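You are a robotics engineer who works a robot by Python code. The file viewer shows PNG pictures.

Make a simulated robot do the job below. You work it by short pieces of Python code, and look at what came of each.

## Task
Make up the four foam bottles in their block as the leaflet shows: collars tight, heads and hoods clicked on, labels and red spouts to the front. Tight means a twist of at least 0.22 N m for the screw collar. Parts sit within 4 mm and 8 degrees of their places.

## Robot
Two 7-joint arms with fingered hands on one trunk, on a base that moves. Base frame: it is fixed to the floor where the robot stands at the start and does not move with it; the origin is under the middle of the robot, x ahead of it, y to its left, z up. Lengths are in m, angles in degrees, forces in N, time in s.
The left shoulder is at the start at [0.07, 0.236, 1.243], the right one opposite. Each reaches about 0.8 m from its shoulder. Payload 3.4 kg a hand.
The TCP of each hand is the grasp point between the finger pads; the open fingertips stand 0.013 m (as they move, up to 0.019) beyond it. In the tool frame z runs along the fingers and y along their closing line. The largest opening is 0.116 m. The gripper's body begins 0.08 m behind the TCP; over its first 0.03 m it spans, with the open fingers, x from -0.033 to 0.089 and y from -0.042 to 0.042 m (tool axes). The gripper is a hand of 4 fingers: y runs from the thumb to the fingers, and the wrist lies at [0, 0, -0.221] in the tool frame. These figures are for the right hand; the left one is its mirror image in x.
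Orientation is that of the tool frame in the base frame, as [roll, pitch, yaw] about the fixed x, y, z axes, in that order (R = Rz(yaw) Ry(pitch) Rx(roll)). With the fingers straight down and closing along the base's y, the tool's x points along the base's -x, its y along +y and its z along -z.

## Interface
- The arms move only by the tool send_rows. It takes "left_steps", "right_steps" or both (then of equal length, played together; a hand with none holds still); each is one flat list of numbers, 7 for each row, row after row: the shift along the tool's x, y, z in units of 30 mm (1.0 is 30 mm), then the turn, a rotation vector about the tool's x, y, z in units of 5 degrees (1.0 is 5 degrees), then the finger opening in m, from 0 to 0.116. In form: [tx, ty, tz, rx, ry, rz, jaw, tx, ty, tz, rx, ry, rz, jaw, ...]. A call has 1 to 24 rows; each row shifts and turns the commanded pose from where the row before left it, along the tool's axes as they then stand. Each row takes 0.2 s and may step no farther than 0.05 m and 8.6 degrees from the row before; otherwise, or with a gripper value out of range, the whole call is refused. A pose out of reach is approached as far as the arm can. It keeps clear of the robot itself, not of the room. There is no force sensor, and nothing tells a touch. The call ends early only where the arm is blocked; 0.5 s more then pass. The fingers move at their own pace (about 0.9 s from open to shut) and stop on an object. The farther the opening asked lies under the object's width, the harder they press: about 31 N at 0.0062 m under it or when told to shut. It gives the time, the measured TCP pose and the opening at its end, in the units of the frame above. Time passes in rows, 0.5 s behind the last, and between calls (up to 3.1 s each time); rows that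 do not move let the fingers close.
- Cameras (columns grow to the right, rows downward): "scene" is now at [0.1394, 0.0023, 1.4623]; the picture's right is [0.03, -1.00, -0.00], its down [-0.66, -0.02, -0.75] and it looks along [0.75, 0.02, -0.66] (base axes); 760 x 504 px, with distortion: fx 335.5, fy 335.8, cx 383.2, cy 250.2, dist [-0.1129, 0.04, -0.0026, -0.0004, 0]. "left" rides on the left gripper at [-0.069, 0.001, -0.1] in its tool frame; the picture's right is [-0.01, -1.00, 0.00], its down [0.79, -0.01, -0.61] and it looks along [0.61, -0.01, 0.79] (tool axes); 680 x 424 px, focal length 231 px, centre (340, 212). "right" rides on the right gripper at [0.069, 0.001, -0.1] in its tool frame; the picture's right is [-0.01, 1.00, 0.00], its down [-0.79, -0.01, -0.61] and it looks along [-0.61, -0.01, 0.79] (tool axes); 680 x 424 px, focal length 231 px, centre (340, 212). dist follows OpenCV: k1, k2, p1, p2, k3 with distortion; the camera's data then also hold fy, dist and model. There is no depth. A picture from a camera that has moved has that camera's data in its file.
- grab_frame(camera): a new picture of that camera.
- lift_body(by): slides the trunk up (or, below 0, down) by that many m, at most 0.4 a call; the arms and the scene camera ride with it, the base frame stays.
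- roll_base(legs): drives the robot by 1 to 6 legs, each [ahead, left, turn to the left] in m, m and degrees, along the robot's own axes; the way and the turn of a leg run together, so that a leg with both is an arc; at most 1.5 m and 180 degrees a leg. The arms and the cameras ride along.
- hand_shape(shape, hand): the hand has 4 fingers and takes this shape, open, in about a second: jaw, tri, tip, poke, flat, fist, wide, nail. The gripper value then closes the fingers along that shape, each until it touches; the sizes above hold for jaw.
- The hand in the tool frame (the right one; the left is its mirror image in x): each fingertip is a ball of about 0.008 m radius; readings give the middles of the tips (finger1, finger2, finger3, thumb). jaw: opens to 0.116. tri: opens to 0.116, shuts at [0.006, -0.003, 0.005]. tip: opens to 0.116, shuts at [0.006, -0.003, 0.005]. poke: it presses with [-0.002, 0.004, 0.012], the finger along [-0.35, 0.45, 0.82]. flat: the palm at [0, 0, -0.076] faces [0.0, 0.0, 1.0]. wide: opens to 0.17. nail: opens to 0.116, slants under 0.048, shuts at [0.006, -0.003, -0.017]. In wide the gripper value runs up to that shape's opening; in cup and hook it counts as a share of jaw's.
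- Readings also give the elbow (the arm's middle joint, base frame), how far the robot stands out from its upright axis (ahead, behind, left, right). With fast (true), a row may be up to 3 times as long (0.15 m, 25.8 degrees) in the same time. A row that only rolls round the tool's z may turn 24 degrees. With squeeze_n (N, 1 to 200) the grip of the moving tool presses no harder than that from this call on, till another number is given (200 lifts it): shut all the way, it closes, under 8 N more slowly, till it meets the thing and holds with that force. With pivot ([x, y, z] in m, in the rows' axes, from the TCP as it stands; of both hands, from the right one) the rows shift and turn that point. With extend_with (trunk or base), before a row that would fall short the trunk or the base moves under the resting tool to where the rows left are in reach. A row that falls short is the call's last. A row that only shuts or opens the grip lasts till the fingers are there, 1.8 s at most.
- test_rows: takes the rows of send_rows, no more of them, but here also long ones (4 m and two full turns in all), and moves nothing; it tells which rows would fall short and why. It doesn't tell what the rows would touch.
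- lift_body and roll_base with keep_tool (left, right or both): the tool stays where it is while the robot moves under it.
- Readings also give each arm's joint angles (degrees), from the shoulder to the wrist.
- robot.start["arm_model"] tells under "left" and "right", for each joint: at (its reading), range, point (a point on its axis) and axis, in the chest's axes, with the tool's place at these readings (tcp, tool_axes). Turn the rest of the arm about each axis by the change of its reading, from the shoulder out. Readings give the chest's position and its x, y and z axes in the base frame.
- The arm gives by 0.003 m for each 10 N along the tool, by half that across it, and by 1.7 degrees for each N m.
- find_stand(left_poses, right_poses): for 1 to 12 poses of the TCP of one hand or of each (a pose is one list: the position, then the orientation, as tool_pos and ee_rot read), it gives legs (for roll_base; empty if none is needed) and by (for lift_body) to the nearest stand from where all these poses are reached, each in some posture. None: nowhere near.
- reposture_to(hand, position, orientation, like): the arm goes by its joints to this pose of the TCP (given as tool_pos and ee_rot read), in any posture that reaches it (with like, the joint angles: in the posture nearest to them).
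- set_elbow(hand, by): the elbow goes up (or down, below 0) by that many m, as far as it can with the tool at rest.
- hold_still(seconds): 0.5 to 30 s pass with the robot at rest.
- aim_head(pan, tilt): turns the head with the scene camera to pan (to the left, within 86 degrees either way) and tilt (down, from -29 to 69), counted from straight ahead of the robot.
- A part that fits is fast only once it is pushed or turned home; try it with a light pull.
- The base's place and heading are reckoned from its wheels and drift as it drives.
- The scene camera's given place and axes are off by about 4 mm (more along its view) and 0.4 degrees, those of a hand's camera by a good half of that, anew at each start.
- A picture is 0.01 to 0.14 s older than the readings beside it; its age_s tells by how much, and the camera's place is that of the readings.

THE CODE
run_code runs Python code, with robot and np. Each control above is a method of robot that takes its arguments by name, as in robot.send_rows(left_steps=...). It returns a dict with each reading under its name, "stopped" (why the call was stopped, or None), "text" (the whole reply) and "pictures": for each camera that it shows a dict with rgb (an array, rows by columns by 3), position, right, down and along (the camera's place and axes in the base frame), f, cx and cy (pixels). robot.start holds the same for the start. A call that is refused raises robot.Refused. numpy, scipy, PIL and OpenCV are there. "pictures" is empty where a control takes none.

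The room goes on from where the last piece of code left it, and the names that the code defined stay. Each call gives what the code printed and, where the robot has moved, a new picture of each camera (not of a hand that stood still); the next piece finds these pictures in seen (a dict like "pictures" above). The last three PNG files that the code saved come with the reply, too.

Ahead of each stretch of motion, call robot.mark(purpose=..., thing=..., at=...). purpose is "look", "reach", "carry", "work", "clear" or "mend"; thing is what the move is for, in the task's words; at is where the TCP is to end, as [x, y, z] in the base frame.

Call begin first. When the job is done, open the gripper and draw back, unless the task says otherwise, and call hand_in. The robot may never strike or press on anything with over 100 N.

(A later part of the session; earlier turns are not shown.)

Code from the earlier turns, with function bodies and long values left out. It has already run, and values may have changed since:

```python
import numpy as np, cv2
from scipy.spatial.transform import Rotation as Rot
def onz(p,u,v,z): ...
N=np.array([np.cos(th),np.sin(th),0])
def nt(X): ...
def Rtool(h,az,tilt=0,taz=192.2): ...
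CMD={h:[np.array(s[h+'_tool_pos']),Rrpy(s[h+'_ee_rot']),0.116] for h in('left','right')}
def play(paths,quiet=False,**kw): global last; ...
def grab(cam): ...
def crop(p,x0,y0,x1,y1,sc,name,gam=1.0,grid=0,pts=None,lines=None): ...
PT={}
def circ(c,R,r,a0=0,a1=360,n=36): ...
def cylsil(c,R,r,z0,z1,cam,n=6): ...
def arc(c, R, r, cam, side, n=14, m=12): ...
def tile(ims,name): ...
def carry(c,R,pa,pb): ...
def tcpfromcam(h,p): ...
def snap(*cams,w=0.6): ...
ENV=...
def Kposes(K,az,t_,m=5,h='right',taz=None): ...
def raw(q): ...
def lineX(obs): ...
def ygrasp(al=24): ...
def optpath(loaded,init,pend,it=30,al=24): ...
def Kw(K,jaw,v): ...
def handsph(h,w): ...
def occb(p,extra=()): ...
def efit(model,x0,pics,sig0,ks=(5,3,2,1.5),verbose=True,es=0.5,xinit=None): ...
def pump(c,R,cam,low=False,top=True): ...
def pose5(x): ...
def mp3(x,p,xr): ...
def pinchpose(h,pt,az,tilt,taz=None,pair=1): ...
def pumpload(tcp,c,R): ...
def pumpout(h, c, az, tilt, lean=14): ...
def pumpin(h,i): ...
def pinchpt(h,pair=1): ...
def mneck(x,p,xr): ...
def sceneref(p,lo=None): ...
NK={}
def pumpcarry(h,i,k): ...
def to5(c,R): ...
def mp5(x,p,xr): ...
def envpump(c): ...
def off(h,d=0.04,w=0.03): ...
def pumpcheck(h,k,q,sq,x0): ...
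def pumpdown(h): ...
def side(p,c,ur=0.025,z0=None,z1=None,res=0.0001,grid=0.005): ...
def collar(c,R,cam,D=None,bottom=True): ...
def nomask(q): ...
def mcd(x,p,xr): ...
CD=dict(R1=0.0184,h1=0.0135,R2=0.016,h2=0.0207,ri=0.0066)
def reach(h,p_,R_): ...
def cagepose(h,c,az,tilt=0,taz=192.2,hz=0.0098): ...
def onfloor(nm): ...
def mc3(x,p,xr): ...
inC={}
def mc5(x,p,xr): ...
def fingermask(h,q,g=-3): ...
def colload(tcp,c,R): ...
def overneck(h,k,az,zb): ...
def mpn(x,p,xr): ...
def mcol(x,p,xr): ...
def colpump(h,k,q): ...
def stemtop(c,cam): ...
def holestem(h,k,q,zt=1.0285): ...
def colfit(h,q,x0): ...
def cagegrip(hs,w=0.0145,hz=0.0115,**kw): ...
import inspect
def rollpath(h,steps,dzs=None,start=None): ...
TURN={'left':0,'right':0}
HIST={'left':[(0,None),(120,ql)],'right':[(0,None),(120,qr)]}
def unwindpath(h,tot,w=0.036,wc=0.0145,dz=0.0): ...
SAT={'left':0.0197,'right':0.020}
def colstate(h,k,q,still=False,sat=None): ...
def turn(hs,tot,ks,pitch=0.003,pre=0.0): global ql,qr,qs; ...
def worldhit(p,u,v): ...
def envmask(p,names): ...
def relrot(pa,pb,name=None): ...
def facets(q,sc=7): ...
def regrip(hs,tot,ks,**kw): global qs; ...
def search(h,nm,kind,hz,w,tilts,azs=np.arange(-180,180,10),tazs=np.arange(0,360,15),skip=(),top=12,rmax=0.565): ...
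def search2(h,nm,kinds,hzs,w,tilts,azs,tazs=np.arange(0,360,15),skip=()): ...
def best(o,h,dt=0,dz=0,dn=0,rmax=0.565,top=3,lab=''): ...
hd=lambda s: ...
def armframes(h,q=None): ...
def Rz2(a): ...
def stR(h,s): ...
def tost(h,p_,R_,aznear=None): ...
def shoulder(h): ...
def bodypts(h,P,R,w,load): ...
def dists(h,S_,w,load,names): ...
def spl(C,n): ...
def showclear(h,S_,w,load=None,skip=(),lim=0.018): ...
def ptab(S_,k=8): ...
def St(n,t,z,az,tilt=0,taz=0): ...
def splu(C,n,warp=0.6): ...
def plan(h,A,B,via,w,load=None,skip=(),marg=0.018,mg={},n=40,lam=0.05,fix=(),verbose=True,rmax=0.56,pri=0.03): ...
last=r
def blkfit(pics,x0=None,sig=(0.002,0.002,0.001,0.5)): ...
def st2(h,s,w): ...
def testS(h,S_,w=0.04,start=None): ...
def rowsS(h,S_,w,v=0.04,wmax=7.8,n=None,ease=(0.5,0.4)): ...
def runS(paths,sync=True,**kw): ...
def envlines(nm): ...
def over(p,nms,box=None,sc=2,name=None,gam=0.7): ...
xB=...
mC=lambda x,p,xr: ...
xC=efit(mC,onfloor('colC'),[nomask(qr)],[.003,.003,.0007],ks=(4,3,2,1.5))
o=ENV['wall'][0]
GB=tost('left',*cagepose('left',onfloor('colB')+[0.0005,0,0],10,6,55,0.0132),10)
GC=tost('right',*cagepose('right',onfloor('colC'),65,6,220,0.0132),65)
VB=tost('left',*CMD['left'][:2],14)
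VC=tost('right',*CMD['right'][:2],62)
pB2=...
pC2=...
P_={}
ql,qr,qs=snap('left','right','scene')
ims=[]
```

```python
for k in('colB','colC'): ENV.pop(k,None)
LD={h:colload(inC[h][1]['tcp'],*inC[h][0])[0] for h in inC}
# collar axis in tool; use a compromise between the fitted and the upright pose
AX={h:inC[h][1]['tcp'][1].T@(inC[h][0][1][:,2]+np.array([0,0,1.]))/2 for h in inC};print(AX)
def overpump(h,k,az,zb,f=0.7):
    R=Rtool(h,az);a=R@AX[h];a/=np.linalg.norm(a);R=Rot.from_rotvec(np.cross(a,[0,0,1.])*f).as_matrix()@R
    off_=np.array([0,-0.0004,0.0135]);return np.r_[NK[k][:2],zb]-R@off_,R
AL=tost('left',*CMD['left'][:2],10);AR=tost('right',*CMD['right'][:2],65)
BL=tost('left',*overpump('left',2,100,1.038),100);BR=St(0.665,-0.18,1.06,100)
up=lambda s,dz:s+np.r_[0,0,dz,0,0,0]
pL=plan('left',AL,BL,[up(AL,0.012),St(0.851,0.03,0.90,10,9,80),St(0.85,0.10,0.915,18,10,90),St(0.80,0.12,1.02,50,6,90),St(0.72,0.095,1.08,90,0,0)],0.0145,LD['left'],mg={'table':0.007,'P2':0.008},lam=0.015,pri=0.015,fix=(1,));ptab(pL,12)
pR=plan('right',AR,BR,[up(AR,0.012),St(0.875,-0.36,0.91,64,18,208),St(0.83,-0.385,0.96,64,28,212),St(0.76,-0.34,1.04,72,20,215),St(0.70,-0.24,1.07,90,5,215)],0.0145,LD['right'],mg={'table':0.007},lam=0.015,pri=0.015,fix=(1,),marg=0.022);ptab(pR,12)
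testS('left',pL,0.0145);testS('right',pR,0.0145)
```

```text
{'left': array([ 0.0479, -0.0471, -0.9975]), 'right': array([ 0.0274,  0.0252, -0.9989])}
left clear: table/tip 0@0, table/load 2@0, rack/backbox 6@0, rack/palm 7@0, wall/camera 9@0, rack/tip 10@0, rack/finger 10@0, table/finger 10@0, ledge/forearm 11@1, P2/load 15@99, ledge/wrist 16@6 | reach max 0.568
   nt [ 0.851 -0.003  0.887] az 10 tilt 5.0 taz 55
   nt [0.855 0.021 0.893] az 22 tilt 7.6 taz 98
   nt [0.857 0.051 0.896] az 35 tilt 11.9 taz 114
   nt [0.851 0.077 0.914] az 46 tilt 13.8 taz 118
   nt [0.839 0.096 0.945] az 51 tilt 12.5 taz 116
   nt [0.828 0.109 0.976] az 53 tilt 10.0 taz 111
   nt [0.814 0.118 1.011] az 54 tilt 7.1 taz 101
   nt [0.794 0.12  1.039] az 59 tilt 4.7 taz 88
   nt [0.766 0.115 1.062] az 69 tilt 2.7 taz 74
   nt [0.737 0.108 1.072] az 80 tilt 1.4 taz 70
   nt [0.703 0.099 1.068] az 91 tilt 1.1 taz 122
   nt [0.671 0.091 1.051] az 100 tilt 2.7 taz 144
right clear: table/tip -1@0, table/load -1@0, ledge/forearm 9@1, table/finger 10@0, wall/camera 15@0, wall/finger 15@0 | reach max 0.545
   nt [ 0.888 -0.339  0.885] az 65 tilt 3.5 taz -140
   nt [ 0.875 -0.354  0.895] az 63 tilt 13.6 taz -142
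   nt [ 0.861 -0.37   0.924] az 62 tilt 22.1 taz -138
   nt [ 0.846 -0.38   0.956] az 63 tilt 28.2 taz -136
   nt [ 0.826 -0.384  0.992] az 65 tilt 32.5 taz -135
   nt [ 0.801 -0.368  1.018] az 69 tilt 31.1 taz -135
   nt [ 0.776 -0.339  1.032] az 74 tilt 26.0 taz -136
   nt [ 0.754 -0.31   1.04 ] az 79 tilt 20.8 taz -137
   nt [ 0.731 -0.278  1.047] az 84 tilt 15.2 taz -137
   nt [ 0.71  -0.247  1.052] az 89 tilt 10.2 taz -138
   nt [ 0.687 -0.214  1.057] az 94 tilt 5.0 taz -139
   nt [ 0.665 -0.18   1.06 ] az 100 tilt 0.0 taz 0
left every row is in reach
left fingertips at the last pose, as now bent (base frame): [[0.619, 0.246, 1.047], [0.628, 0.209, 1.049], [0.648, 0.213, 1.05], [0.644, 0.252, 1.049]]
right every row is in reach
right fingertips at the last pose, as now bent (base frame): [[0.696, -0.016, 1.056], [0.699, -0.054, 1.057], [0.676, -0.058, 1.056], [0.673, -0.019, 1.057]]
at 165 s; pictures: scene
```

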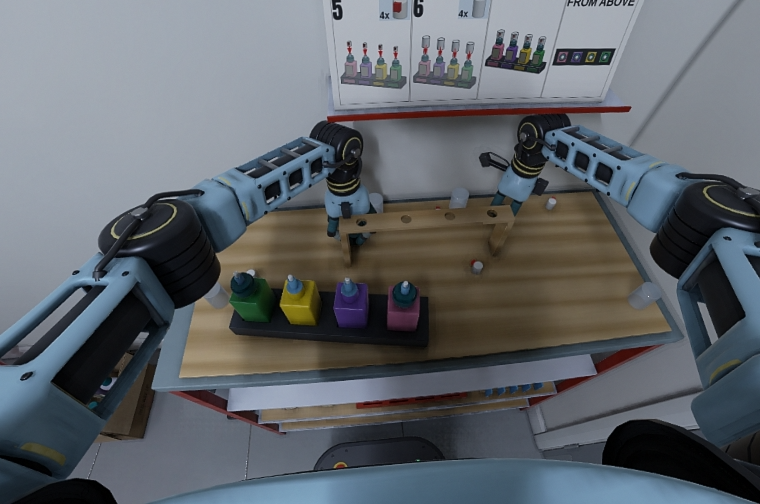

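```python
def lifted(S_,dz,m=12):
    S2=S_.copy();S2[:m,2]+=dz*np.linspace(1,0,m);return np.vstack([S_[:1],S2])
robot.mark(purpose='carry',thing='screw collar for the yellow bottle',at=[float(x) for x in BL[:3]])
runS({'left':(lifted(pL,0.005),0.0145,[0.012,0.02,0.035,0.04,0.04,0.035,0.02]),'right':(lifted(pR,0.005),0.0145,[0.012,0.025,0.04,0.04,0.04,0.04,0.03])})
ql,qr,qs=snap('left','right','scene')
xc,xp,im=colpump('left',2,ql);inC['left']=(pose5(xc),ql)
x=efit(mcol,to5(*carry(*inC['right'][0],inC['right'][1],qr)),[nomask(qr)],[.002,.002,.001,2,2],ks=(6,4,3,2,1.5),verbose=False);inC['right']=(pose5(x),qr);print(x,'in tool',np.round((x[:3]-qr['tcp'][0])@qr['tcp'][1]*1000,1))
tile([im,crop(qr,270,120,420,270,4,None,0.55,pts=np.vstack([a for a,b in mcol(x,qr,0)]))],'a.png')
```

```text
left pos [0.6343 0.2304 1.051 ] nt [0.6687 0.0912 1.051 ] err mm [-2.6 -0.  -0.5] rot err [0.12 0.01 0.03] open 0.0185 q [84.2, 43.1, -80.2, 122.8, -92.1, 95.1, 76.8] elbow nt [0.5759 0.3881 1.236 ]
right pos [ 0.6851 -0.0365  1.0589] nt [ 0.6619 -0.1805  1.0589] err mm [-2.9 -1.1 -1.1] rot err [ 0.02 -0.1  -0.1 ] open 0.0177 q [83.7, 54.6, -77.4, 126.7, -88.9, 98.0, -105.8] elbow nt [ 0.5396 -0.4543  1.2391]
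t 170.3 stopped None chest [0.2857, 0.046, 1.2524]
left collar [ 0.6365  0.2319  1.0384 -0.3509 -0.288 ] in tool [-2.008   0.5782 13.0122] 
  pump [ 0.6387  0.2294  0.9981  0.026  -0.0626] body top - collar xy, tool axes mm [ 2.31   -1.0595]
[ 0.6861 -0.0356  1.0466 -0.2659 -0.0405] in tool [ 0.3 -0.9 13.2]
at 170 s; pictures: scene, right, left, a.png
```

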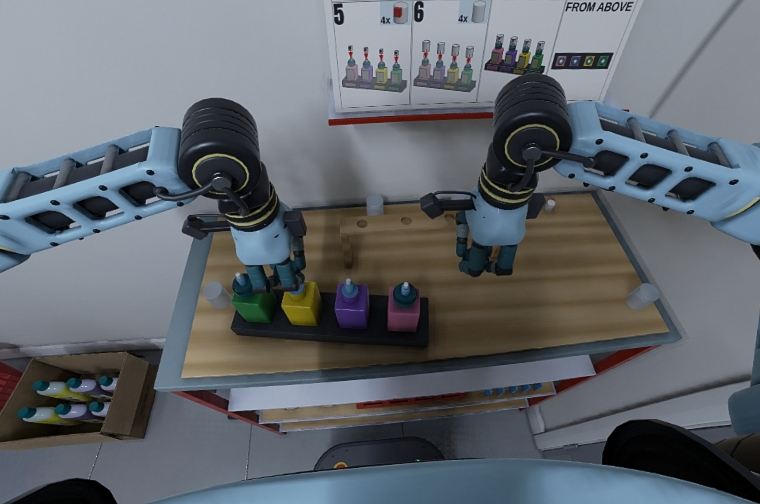

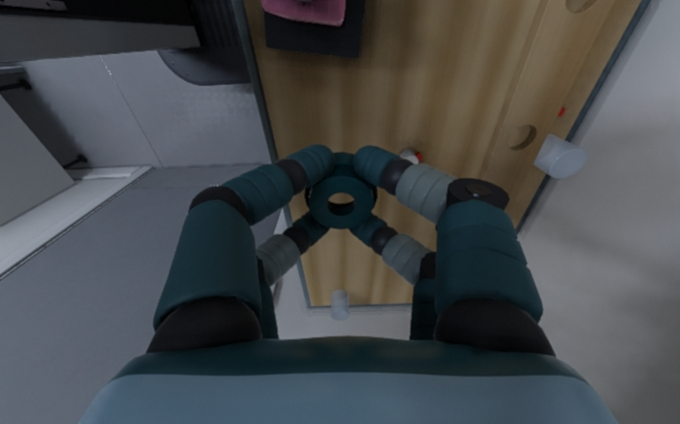

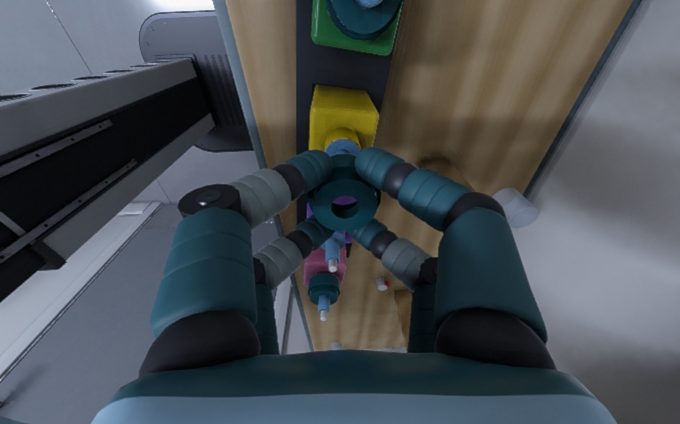

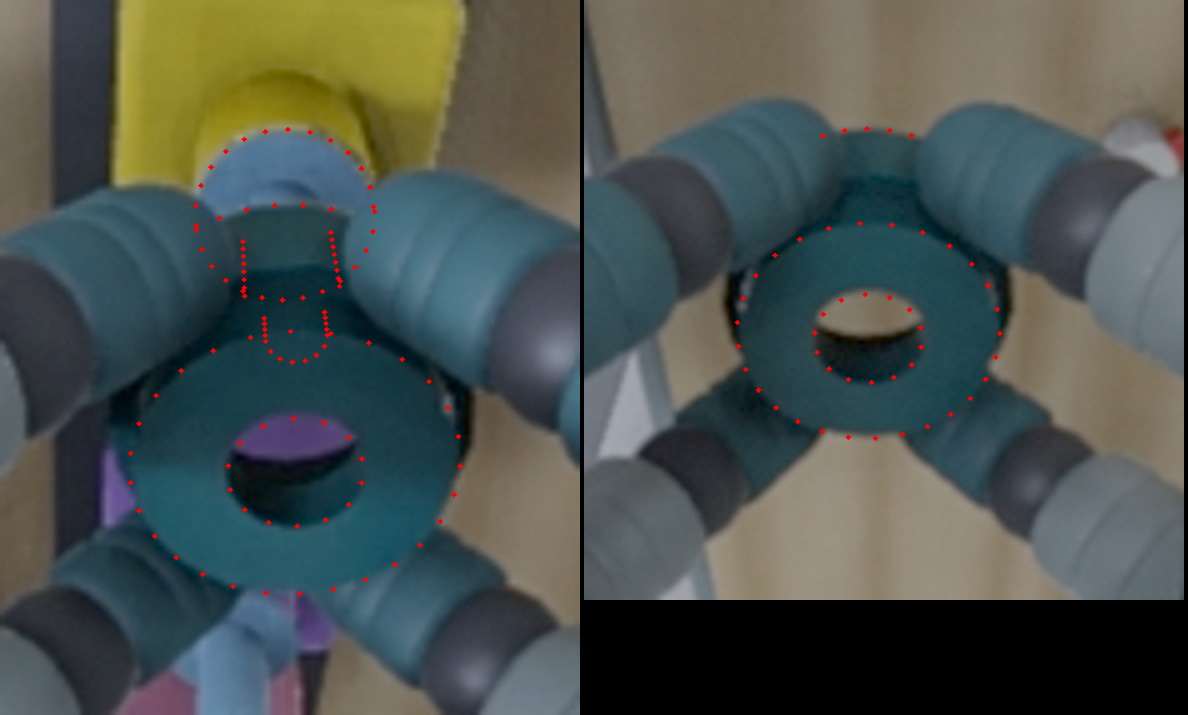

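```python
h='left';p_,R_,j=CMD[h];d=R_@[0.0018,-0.001,0];d[2]=0
tg=p_+d+[0,0,1.0045-xc[2]]
play({h:[[p_+d*0.8+[0,0,-0.006],R_,j],[p_+d+[0,0,-0.018],R_,j],[tg+[0,0,0.005],R_,j],[tg,R_,j]]})
ql=snap('left')[0]
def threadfit(h,k,q):
    xc=efit(mcol,to5(*carry(*inC[h][0],inC[h][1],q)),[nomask(q)],[.001,.001,.0005,1,1],ks=(4,3,2,1.5),verbose=False);c,R=pose5(xc);top=c+R[:,2]*CD['h2']
    ms=lambda x,p,xr:[circ(x,np.eye(3),0.0033,n=12)]+cylsil(x,np.eye(3),0.0037,-0.005,-0.001,p['position'],4)
    st=efit(ms,np.r_[top[:2],1.0288],[nomask(q)],[.002,.002,.0007],ks=(5,4,3,2,1.5),verbose=False);inC[h]=((c,R),q)
    print(h,'collar',xc,'stem',st,'stem - hole, tool axes mm',((st-top)@CMD[h][1]*1000)[:2])
    return st-top,crop(q,295,140,395,250,8,None,0.6,pts=np.vstack([a for a,b in mcol(xc,q,0)+ms(st,q,0)]))
d,im=threadfit('left',2,ql);tile([im,crop(ql,295,140,395,250,8,None,0.6)],'a.png')
```

```text
left pos [0.6366 0.2294 1.0175] nt [0.6707 0.0897 1.0175] err mm [-1.6  0.6 -0.1] rot err [0.12 0.01 0.03] open 0.0184 q [81.6, 43.0, -82.3, 122.7, -95.8, 92.8, 76.6] elbow nt [0.574  0.3889 1.2135]
t 171.7 stopped None chest [0.2862, 0.0465, 1.2435]
left collar [ 0.638   0.2304  1.0042 -0.2263 -0.2598] stem [0.6385 0.2305 1.029 ] stem - hole, tool axes mm [ 0.2787 -0.71  ]
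at 172 s; pictures: scene, left, a.png
```

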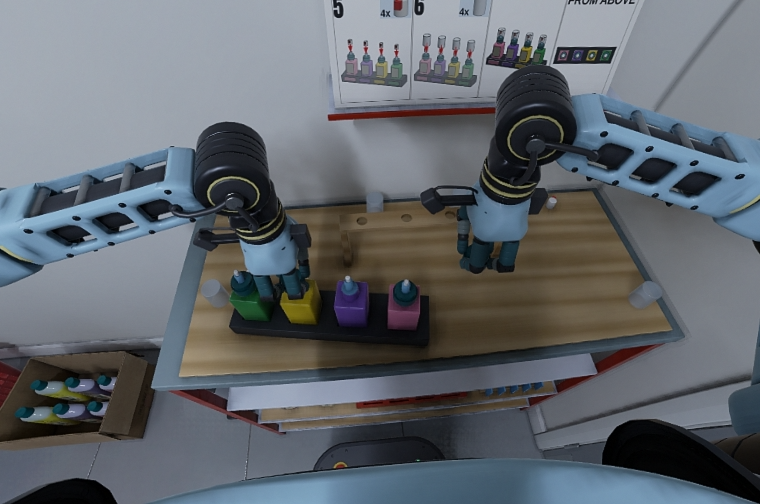

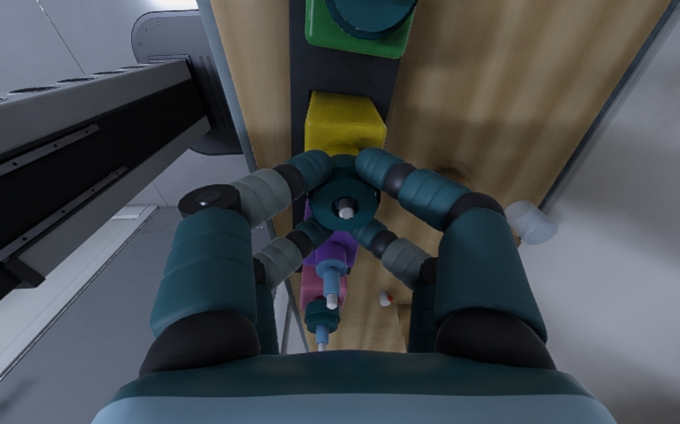

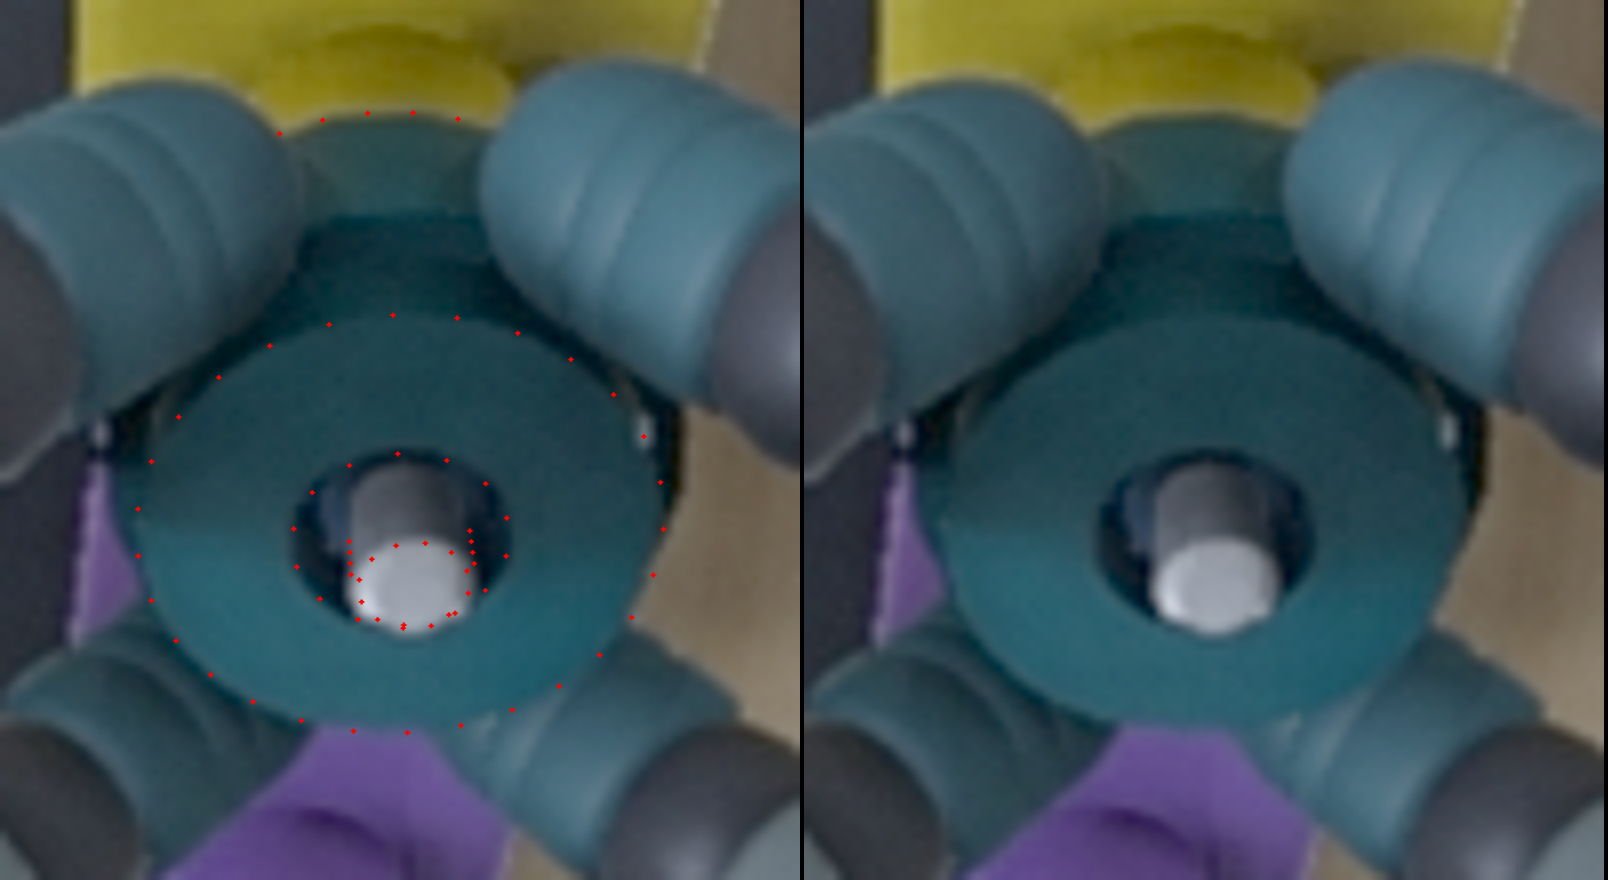

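```python
def seatcollar(h,d,az):
    p_,R_,j=CMD[h];(c,_),q=inC[h];d=np.r_[d[:2]*0.8,0];tg=p_+d+[0,0,0.9915-c[2]]
    play({h:[[p_+d+[0,0,-0.003],R_,j],[p_+d+(tg-p_-d)*0.6,R_,j],[tg,R_,j]]})
    q2=snap(h)[0];print('held:',end=' ');im=colstate(h,0,q2,sat=0.016)
    return im
im=seatcollar('left',d,100);tile([im],'a.png');print(last['left_fingertips'])
```

```text
left pos [0.6362 0.2287 1.0091] nt [0.6702 0.0891 1.0091] err mm [-2.5 -0.1  4.2] rot err [ 0.37 -0.25 -0.06] open 0.0193 q [80.8, 42.7, -83.1, 122.3, -97.2, 92.1, 76.5] elbow nt [0.571  0.3871 1.2109]
t 172.9 stopped None chest [0.2848, 0.0461, 1.2432]
held: left collar top [0.6384 0.2297 1.014 ] in tool [-1.2 -0.5 13.3] stem tip z 1.0277 stem above top mm 13.7
[[-0.0187, 0.0123, 0.0014], [0.0193, 0.0115, 0.0022], [0.0189, -0.0108, 0.0033], [-0.0201, -0.0138, 0.0027]]
at 173 s; pictures: scene, left, a.png
```

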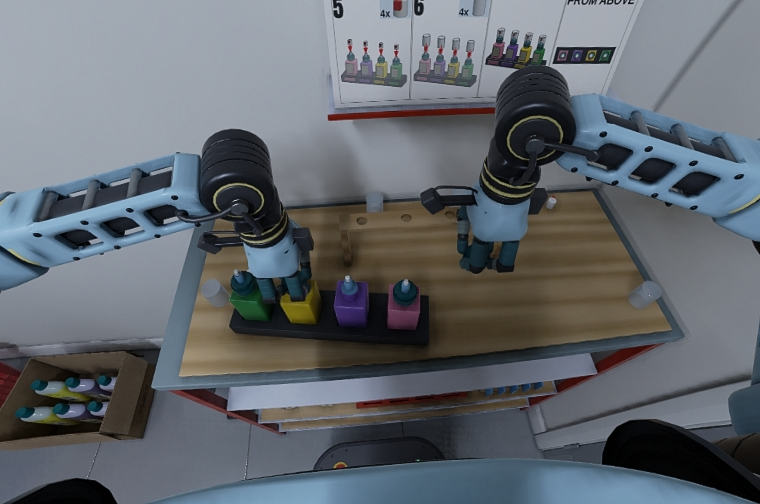

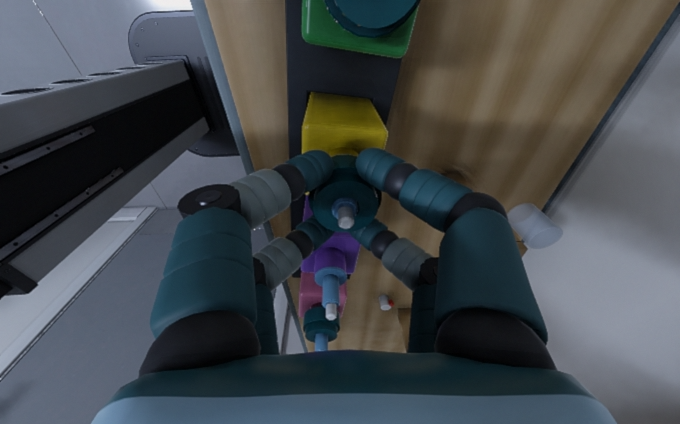

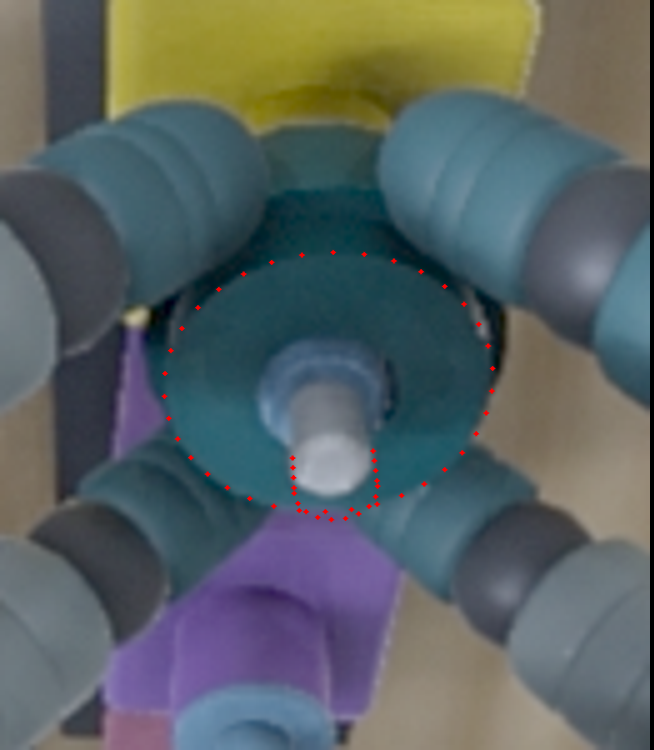

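```python
h='left';p_,R_,j=CMD[h];R2=Rtool(h,100);c=np.r_[0.6386,0.2297,1.0]
p1=p_+[0,0,0.004];p2=np.r_[c[:2],1.003]
play({h:[[p1,R_,j],[p1,R_,0.034],[p2,R2,0.034]]})
ql=snap('left')[0];inC[h]=((np.r_[c[:2],0.990],np.eye(3)),ql)
tile([colstate(h,2,ql,True,sat=0.0172)],'a.png')
```

```text
left pos [0.6367 0.2302 1.0023] nt [0.671  0.0905 1.0023] err mm [-1.9  0.5 -0.7] rot err [-0.05  0.3  -0.1 ] open 0.0353 q [80.6, 41.3, -83.8, 120.1, -96.1, 93.5, 75.9] elbow nt [0.5792 0.3802 1.2123]
t 174.7 stopped None chest [0.2871, 0.0466, 1.2422]
left collar top [0.6369 0.2338 1.0169] in tool [-3.9  0.   6.8] stem tip z 1.0324 stem above top mm 15.5
at 175 s; pictures: scene, left, a.png
```

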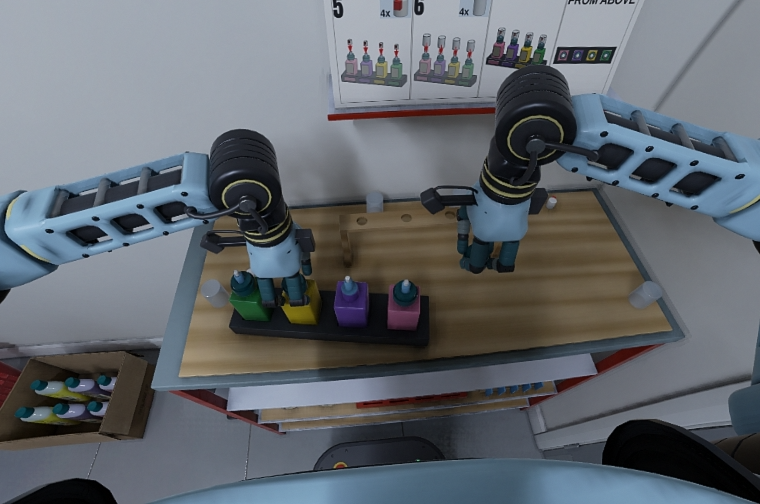

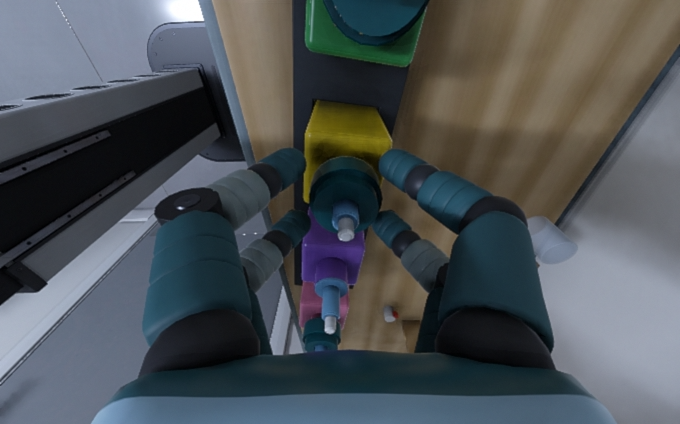

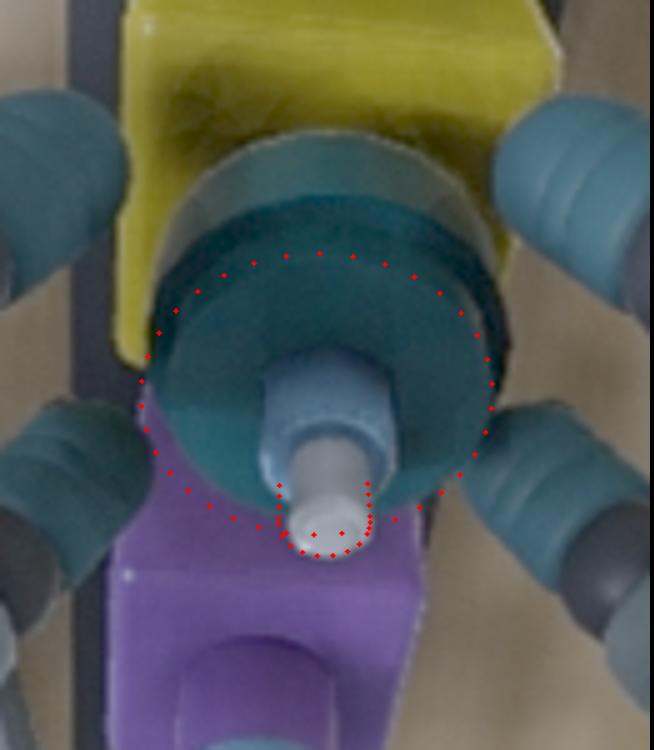

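```python
def colopen(h,q,c0):
    md=lambda x,p,xr:[arc(x+[0,0,CD['h2']],np.eye(3),CD['R2'],p['position'],1,8,45),arc(x+[0,0,CD['h2']],np.eye(3),CD['R2'],p['position'],-1,14,30),arc(x,np.eye(3),CD['R1'],p['position'],1,14,15)]+cylsil(x,np.eye(3),CD['R1'],0.003,CD['h1'],p['position'],5)
    x=efit(md,c0,[nomask(q)],[.002,.002,.001],ks=(5,4,3,2,1.5));inC[h]=((x,np.eye(3)),q);top=x+[0,0,CD['h2']]
    def ms(x,p,xr): return[arc(x,np.eye(3),0.0037,p['position'],-1,10,0)]+cylsil(x,np.eye(3),0.0037,-0.005,0,p['position'],4)
    st=efit(ms,top+[0,0,0.0172],[nomask(q)],[.0002,.0002,.004],ks=(4,3,2,1.5),verbose=False);SAT[h]=st[2]-top[2]
    print('in tool',np.round((x-q['tcp'][0])@q['tcp'][1]*1000,1),'stem above top %.1f'%(SAT[h]*1000))
    return crop(q,280,130,410,280,5,None,0.55,pts=np.vstack([a for a,b in md(x,q,0)+ms(st,q,0)]))
tile([colopen('left',ql,np.r_[0.6386,0.2297,0.990])],'a.png')
```

```text
fit [0.6387 0.2312 0.9909] 
 sd [0.0001 0.0002 0.0003] n 42 med res px 0.2
in tool [-1.  -1.3 12.1] stem above top 17.8
at 175 s; pictures: a.png
```

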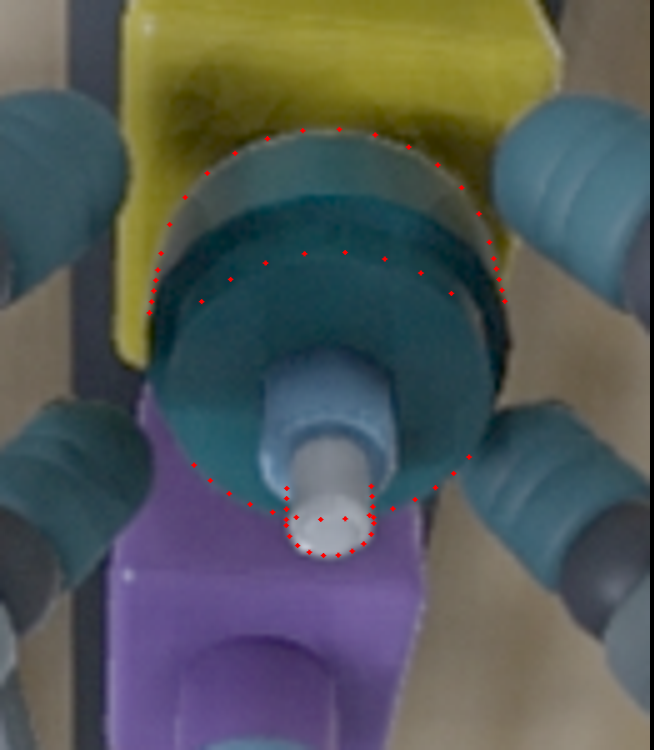

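```python
robot.mark(purpose='work',thing='screw collar on the yellow bottle',at=[float(x) for x in CMD['left'][0]])
cagegrip(['left'],hz=0.0105)
TURN['left']=0;HIST['left']=[]
q=snap('left')[0];HIST['left'].append((0,q));inC['left']=((CMD['left'][0]+[0,0,-0.0105],np.eye(3)),q);colstate('left',2,q,True)
def turn(hs,tot,ks,pitch=0.0026,pre=0.0,rate=18):
    global qs
    if tot<=17: st=[tot/2]*2;dzs=[0.5,0.5]
    else:
        n=int(np.ceil((tot-16)/rate));st=[8]+[(tot-16)/n]*n+[8];dzs=[0.55]+[0]*n+[0.45]
    d=pitch*tot/360;dz=[d*x for x in dzs];dz[0]+=pre
    play({h:rollpath(h,st,dz) for h in hs})
    ims=[]
    for h in hs:
        TURN[h]+=tot;print(h,TURN[h],last[h+'_fingertips'])
        q=snap(h)[0];HIST[h].append((TURN[h],q));ims.append(colstate(h,ks[h],q,sat=SAT[h]+d))
        a,Ra=tcpfromcam(h,grab(h));print('   cam-based yaw err',np.round(np.degrees(Rot.from_matrix(Ra@CMD[h][1].T).as_rotvec()),2))
    tile(ims,'a.png');qs=snap('scene')[0]
KS={'left':2,'right':3}
turn(['left'],240,KS,pre=0.0004)
```

```text
left pos [0.6387 0.2309 1.0002] nt [0.6731 0.0907 1.0002] err mm [-1.  -0.  -1.2] rot err [-0.13  0.18 -0.  ] open 0.0182 q [80.4, 41.4, -83.9, 119.8, -96.4, 93.2, 75.6] elbow nt [0.5785 0.3824 1.2105]
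t 176.5 stopped None chest [0.287, 0.0466, 1.2422]
left [[-0.0191, 0.0111, 0.0024], [0.0186, 0.0135, 0.0027], [0.0189, -0.0155, 0.0028], [-0.0202, -0.0122, 0.0016]]
left collar top [0.6404 0.2304 1.0121] in tool [ 0.7 -1.   9.7] stem tip z 1.0295 stem above top mm 17.5
left pos [0.639  0.2301 0.9989] nt [0.6732 0.0899 0.9989] err mm [-0.7 -0.8 -0.3] rot err [-0.19  0.23  0.2 ] open 0.0175 q [84.7, 41.5, -89.2, 119.6, -94.6, 89.5, -164.1] elbow nt [0.5794 0.383  1.2269]
t 180.1 stopped None chest [0.2853, 0.0469, 1.2459]
left 240 [[-0.0191, 0.0111, 0.0024], [0.0186, 0.0135, 0.0027], [0.0189, -0.0155, 0.0028], [-0.019, -0.0132, 0.003]]
left collar top [0.6395 0.2319 1.0096] in tool [ 1.3 -0.9 10.4] stem tip z 1.0281 stem above top mm 18.5
   cam-based yaw err [-0.24  0.26  0.18]
at 180 s; pictures: scene, left, a.png
```

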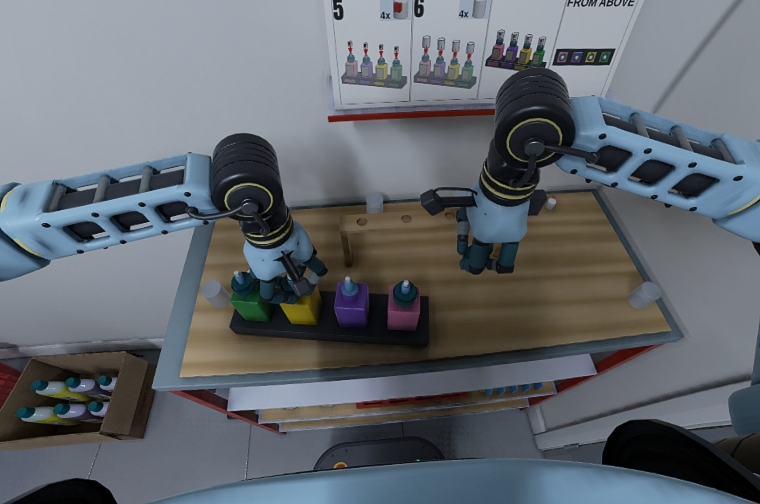

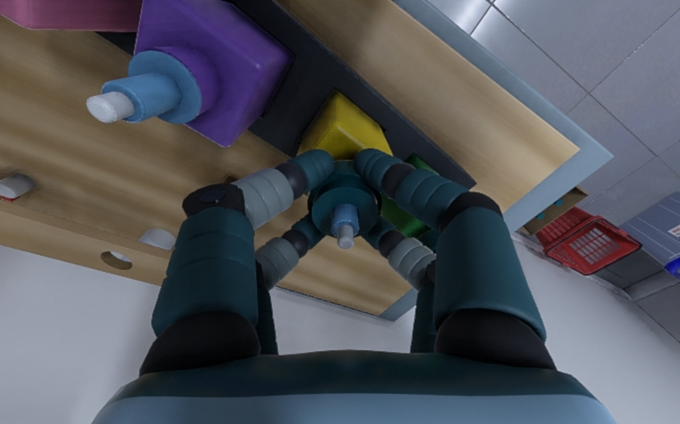

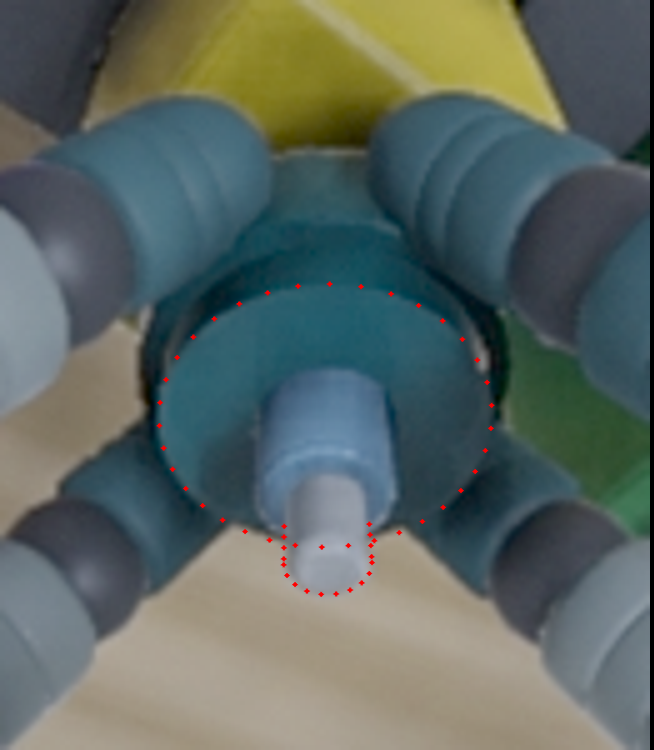

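```python
inC['left']=((CMD['left'][0]+[0,0,-0.0103],np.eye(3)),HIST['left'][-1][1])
regrip(['left'],320,KS)
turn(['left'],320,KS)
```

```text
left pos [0.6392 0.2301 0.9988] nt [0.6734 0.0898 0.9988] err mm [-0.5 -0.8 -0.4] rot err [0.1 0.  0.1] open 0.0187 q [77.4, 40.8, -81.1, 119.7, -98.2, 95.3, 155.5] elbow nt [0.5787 0.3814 1.1967]
t 185.7 stopped None chest [0.2867, 0.0466, 1.2426]
left 240 [[-0.0194, 0.0133, 0.0035], [0.0186, 0.0135, 0.0027], [0.0196, -0.0136, 0.0031], [-0.0199, -0.0133, 0.0032]]
left collar top [0.639  0.2308 1.0103] in tool [-0.1  0.2  9.7] stem tip z 1.0291 stem above top mm 18.8
left pos [0.6386 0.2302 0.9962] nt [0.6728 0.09   0.9962] err mm [-1.1 -0.7 -0.7] rot err [-0.19  0.23 -0.2 ] open 0.0177 q [85.5, 41.4, -89.6, 119.6, -94.2, 89.4, -164.2] elbow nt [0.5773 0.3841 1.2243]
t 190.1 stopped None chest [0.2865, 0.0459, 1.241]
left 560 [[-0.0195, 0.0135, 0.0044], [0.0186, 0.0135, 0.0027], [0.0196, -0.0136, 0.0031], [-0.0199, -0.0133, 0.0032]]
left collar top [0.6389 0.2304 1.008 ] in tool [-0.2  0.2  9.3] stem tip z 1.0287 stem above top mm 20.7
   cam-based yaw err [-0.1   0.11 -0.21]
at 190 s; pictures: scene, b.png, a.png
```

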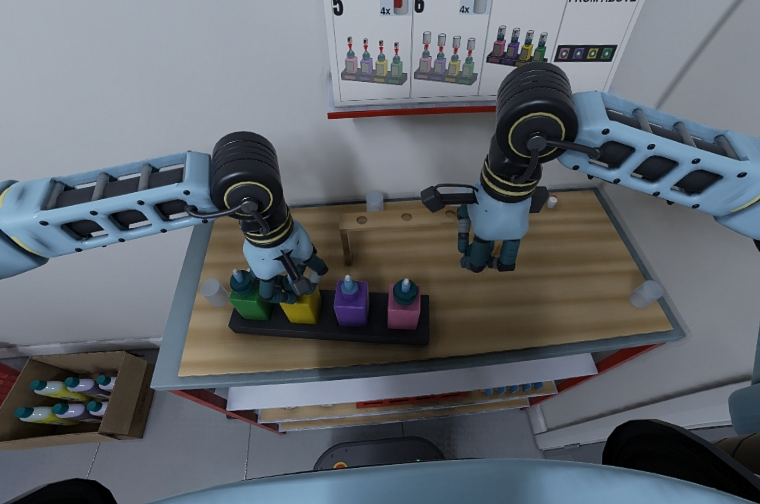

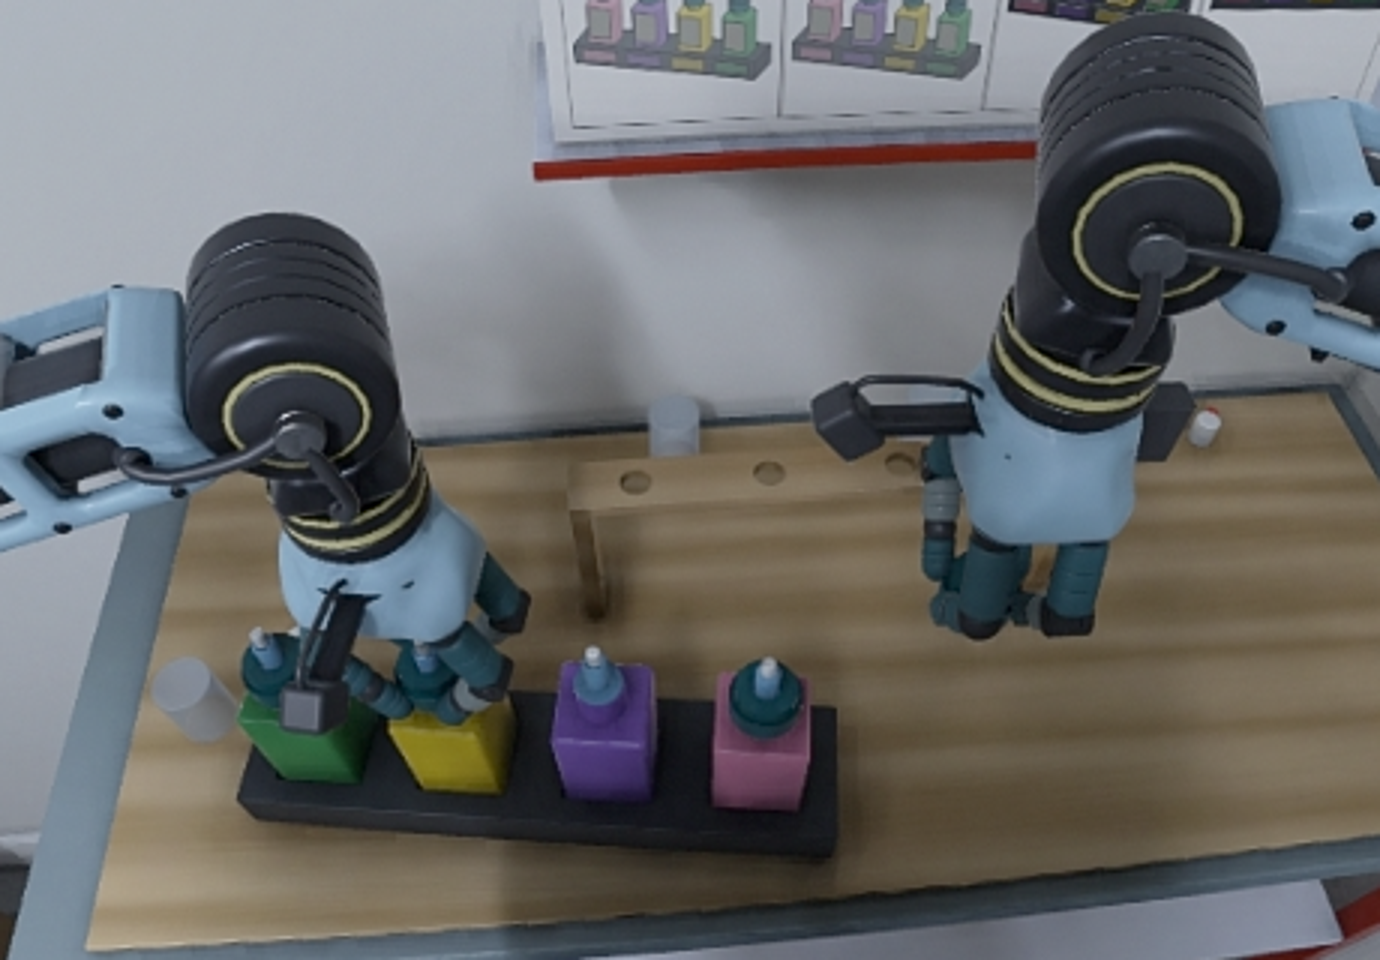

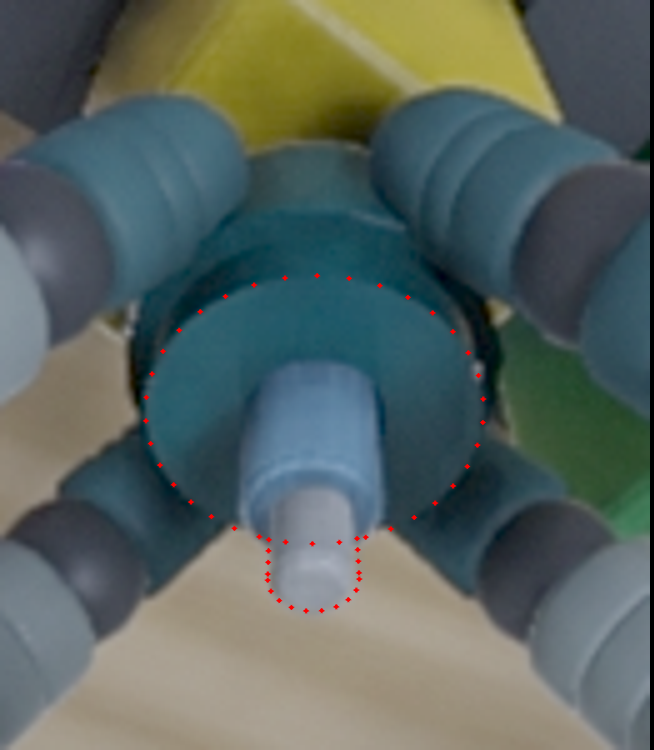

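```python
regrip(['left'],300,KS)
robot.mark(purpose='work',thing='tighten screw collar on the yellow bottle',at=[float(x) for x in CMD['left'][0]])
turn(['left'],145,KS,pitch=0.002)
```

```text
left pos [0.6385 0.2304 0.9959] nt [0.6728 0.0903 0.9959] err mm [-1.2 -0.5 -1. ] rot err [-0.  0. -0.] open 0.0208 q [78.0, 41.1, -82.2, 119.8, -98.1, 94.2, 135.5] elbow nt [0.5774 0.3807 1.198 ]
t 195.6 stopped None chest [0.2867, 0.0461, 1.2422]
left 560 [[-0.0188, 0.0128, 0.0013], [0.0193, 0.0124, 0.002], [0.019, -0.0135, 0.0029], [-0.0201, -0.0129, 0.0024]]
left collar top [0.639  0.2314 1.0087] in tool [-0.3 -0.5  8.7] stem tip z 1.0302 stem above top mm 21.5
left pos [0.6384 0.2315 0.9957] nt [0.6729 0.0914 0.9957] err mm [-1.3  0.6 -0.4] rot err [-0.03  0.1   0.1 ] open 0.0197 q [81.2, 41.6, -86.1, 119.8, -96.7, 91.4, -9.3] elbow nt [0.5765 0.38   1.2109]
t 198.2 stopped None chest [0.2855, 0.0466, 1.2443]
left 705 [[-0.0198, 0.012, 0.0024], [0.0193, 0.0124, 0.002], [0.0196, -0.0131, 0.0021], [-0.0195, -0.013, 0.0022]]
left collar top [0.6397 0.2309 1.0082] in tool [-0.6 -0.2  8.5] stem tip z 1.0309 stem above top mm 22.8
   cam-based yaw err [-0.02 -0.05  0.13]
at 198 s; pictures: scene, left, b.png, a.png
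```

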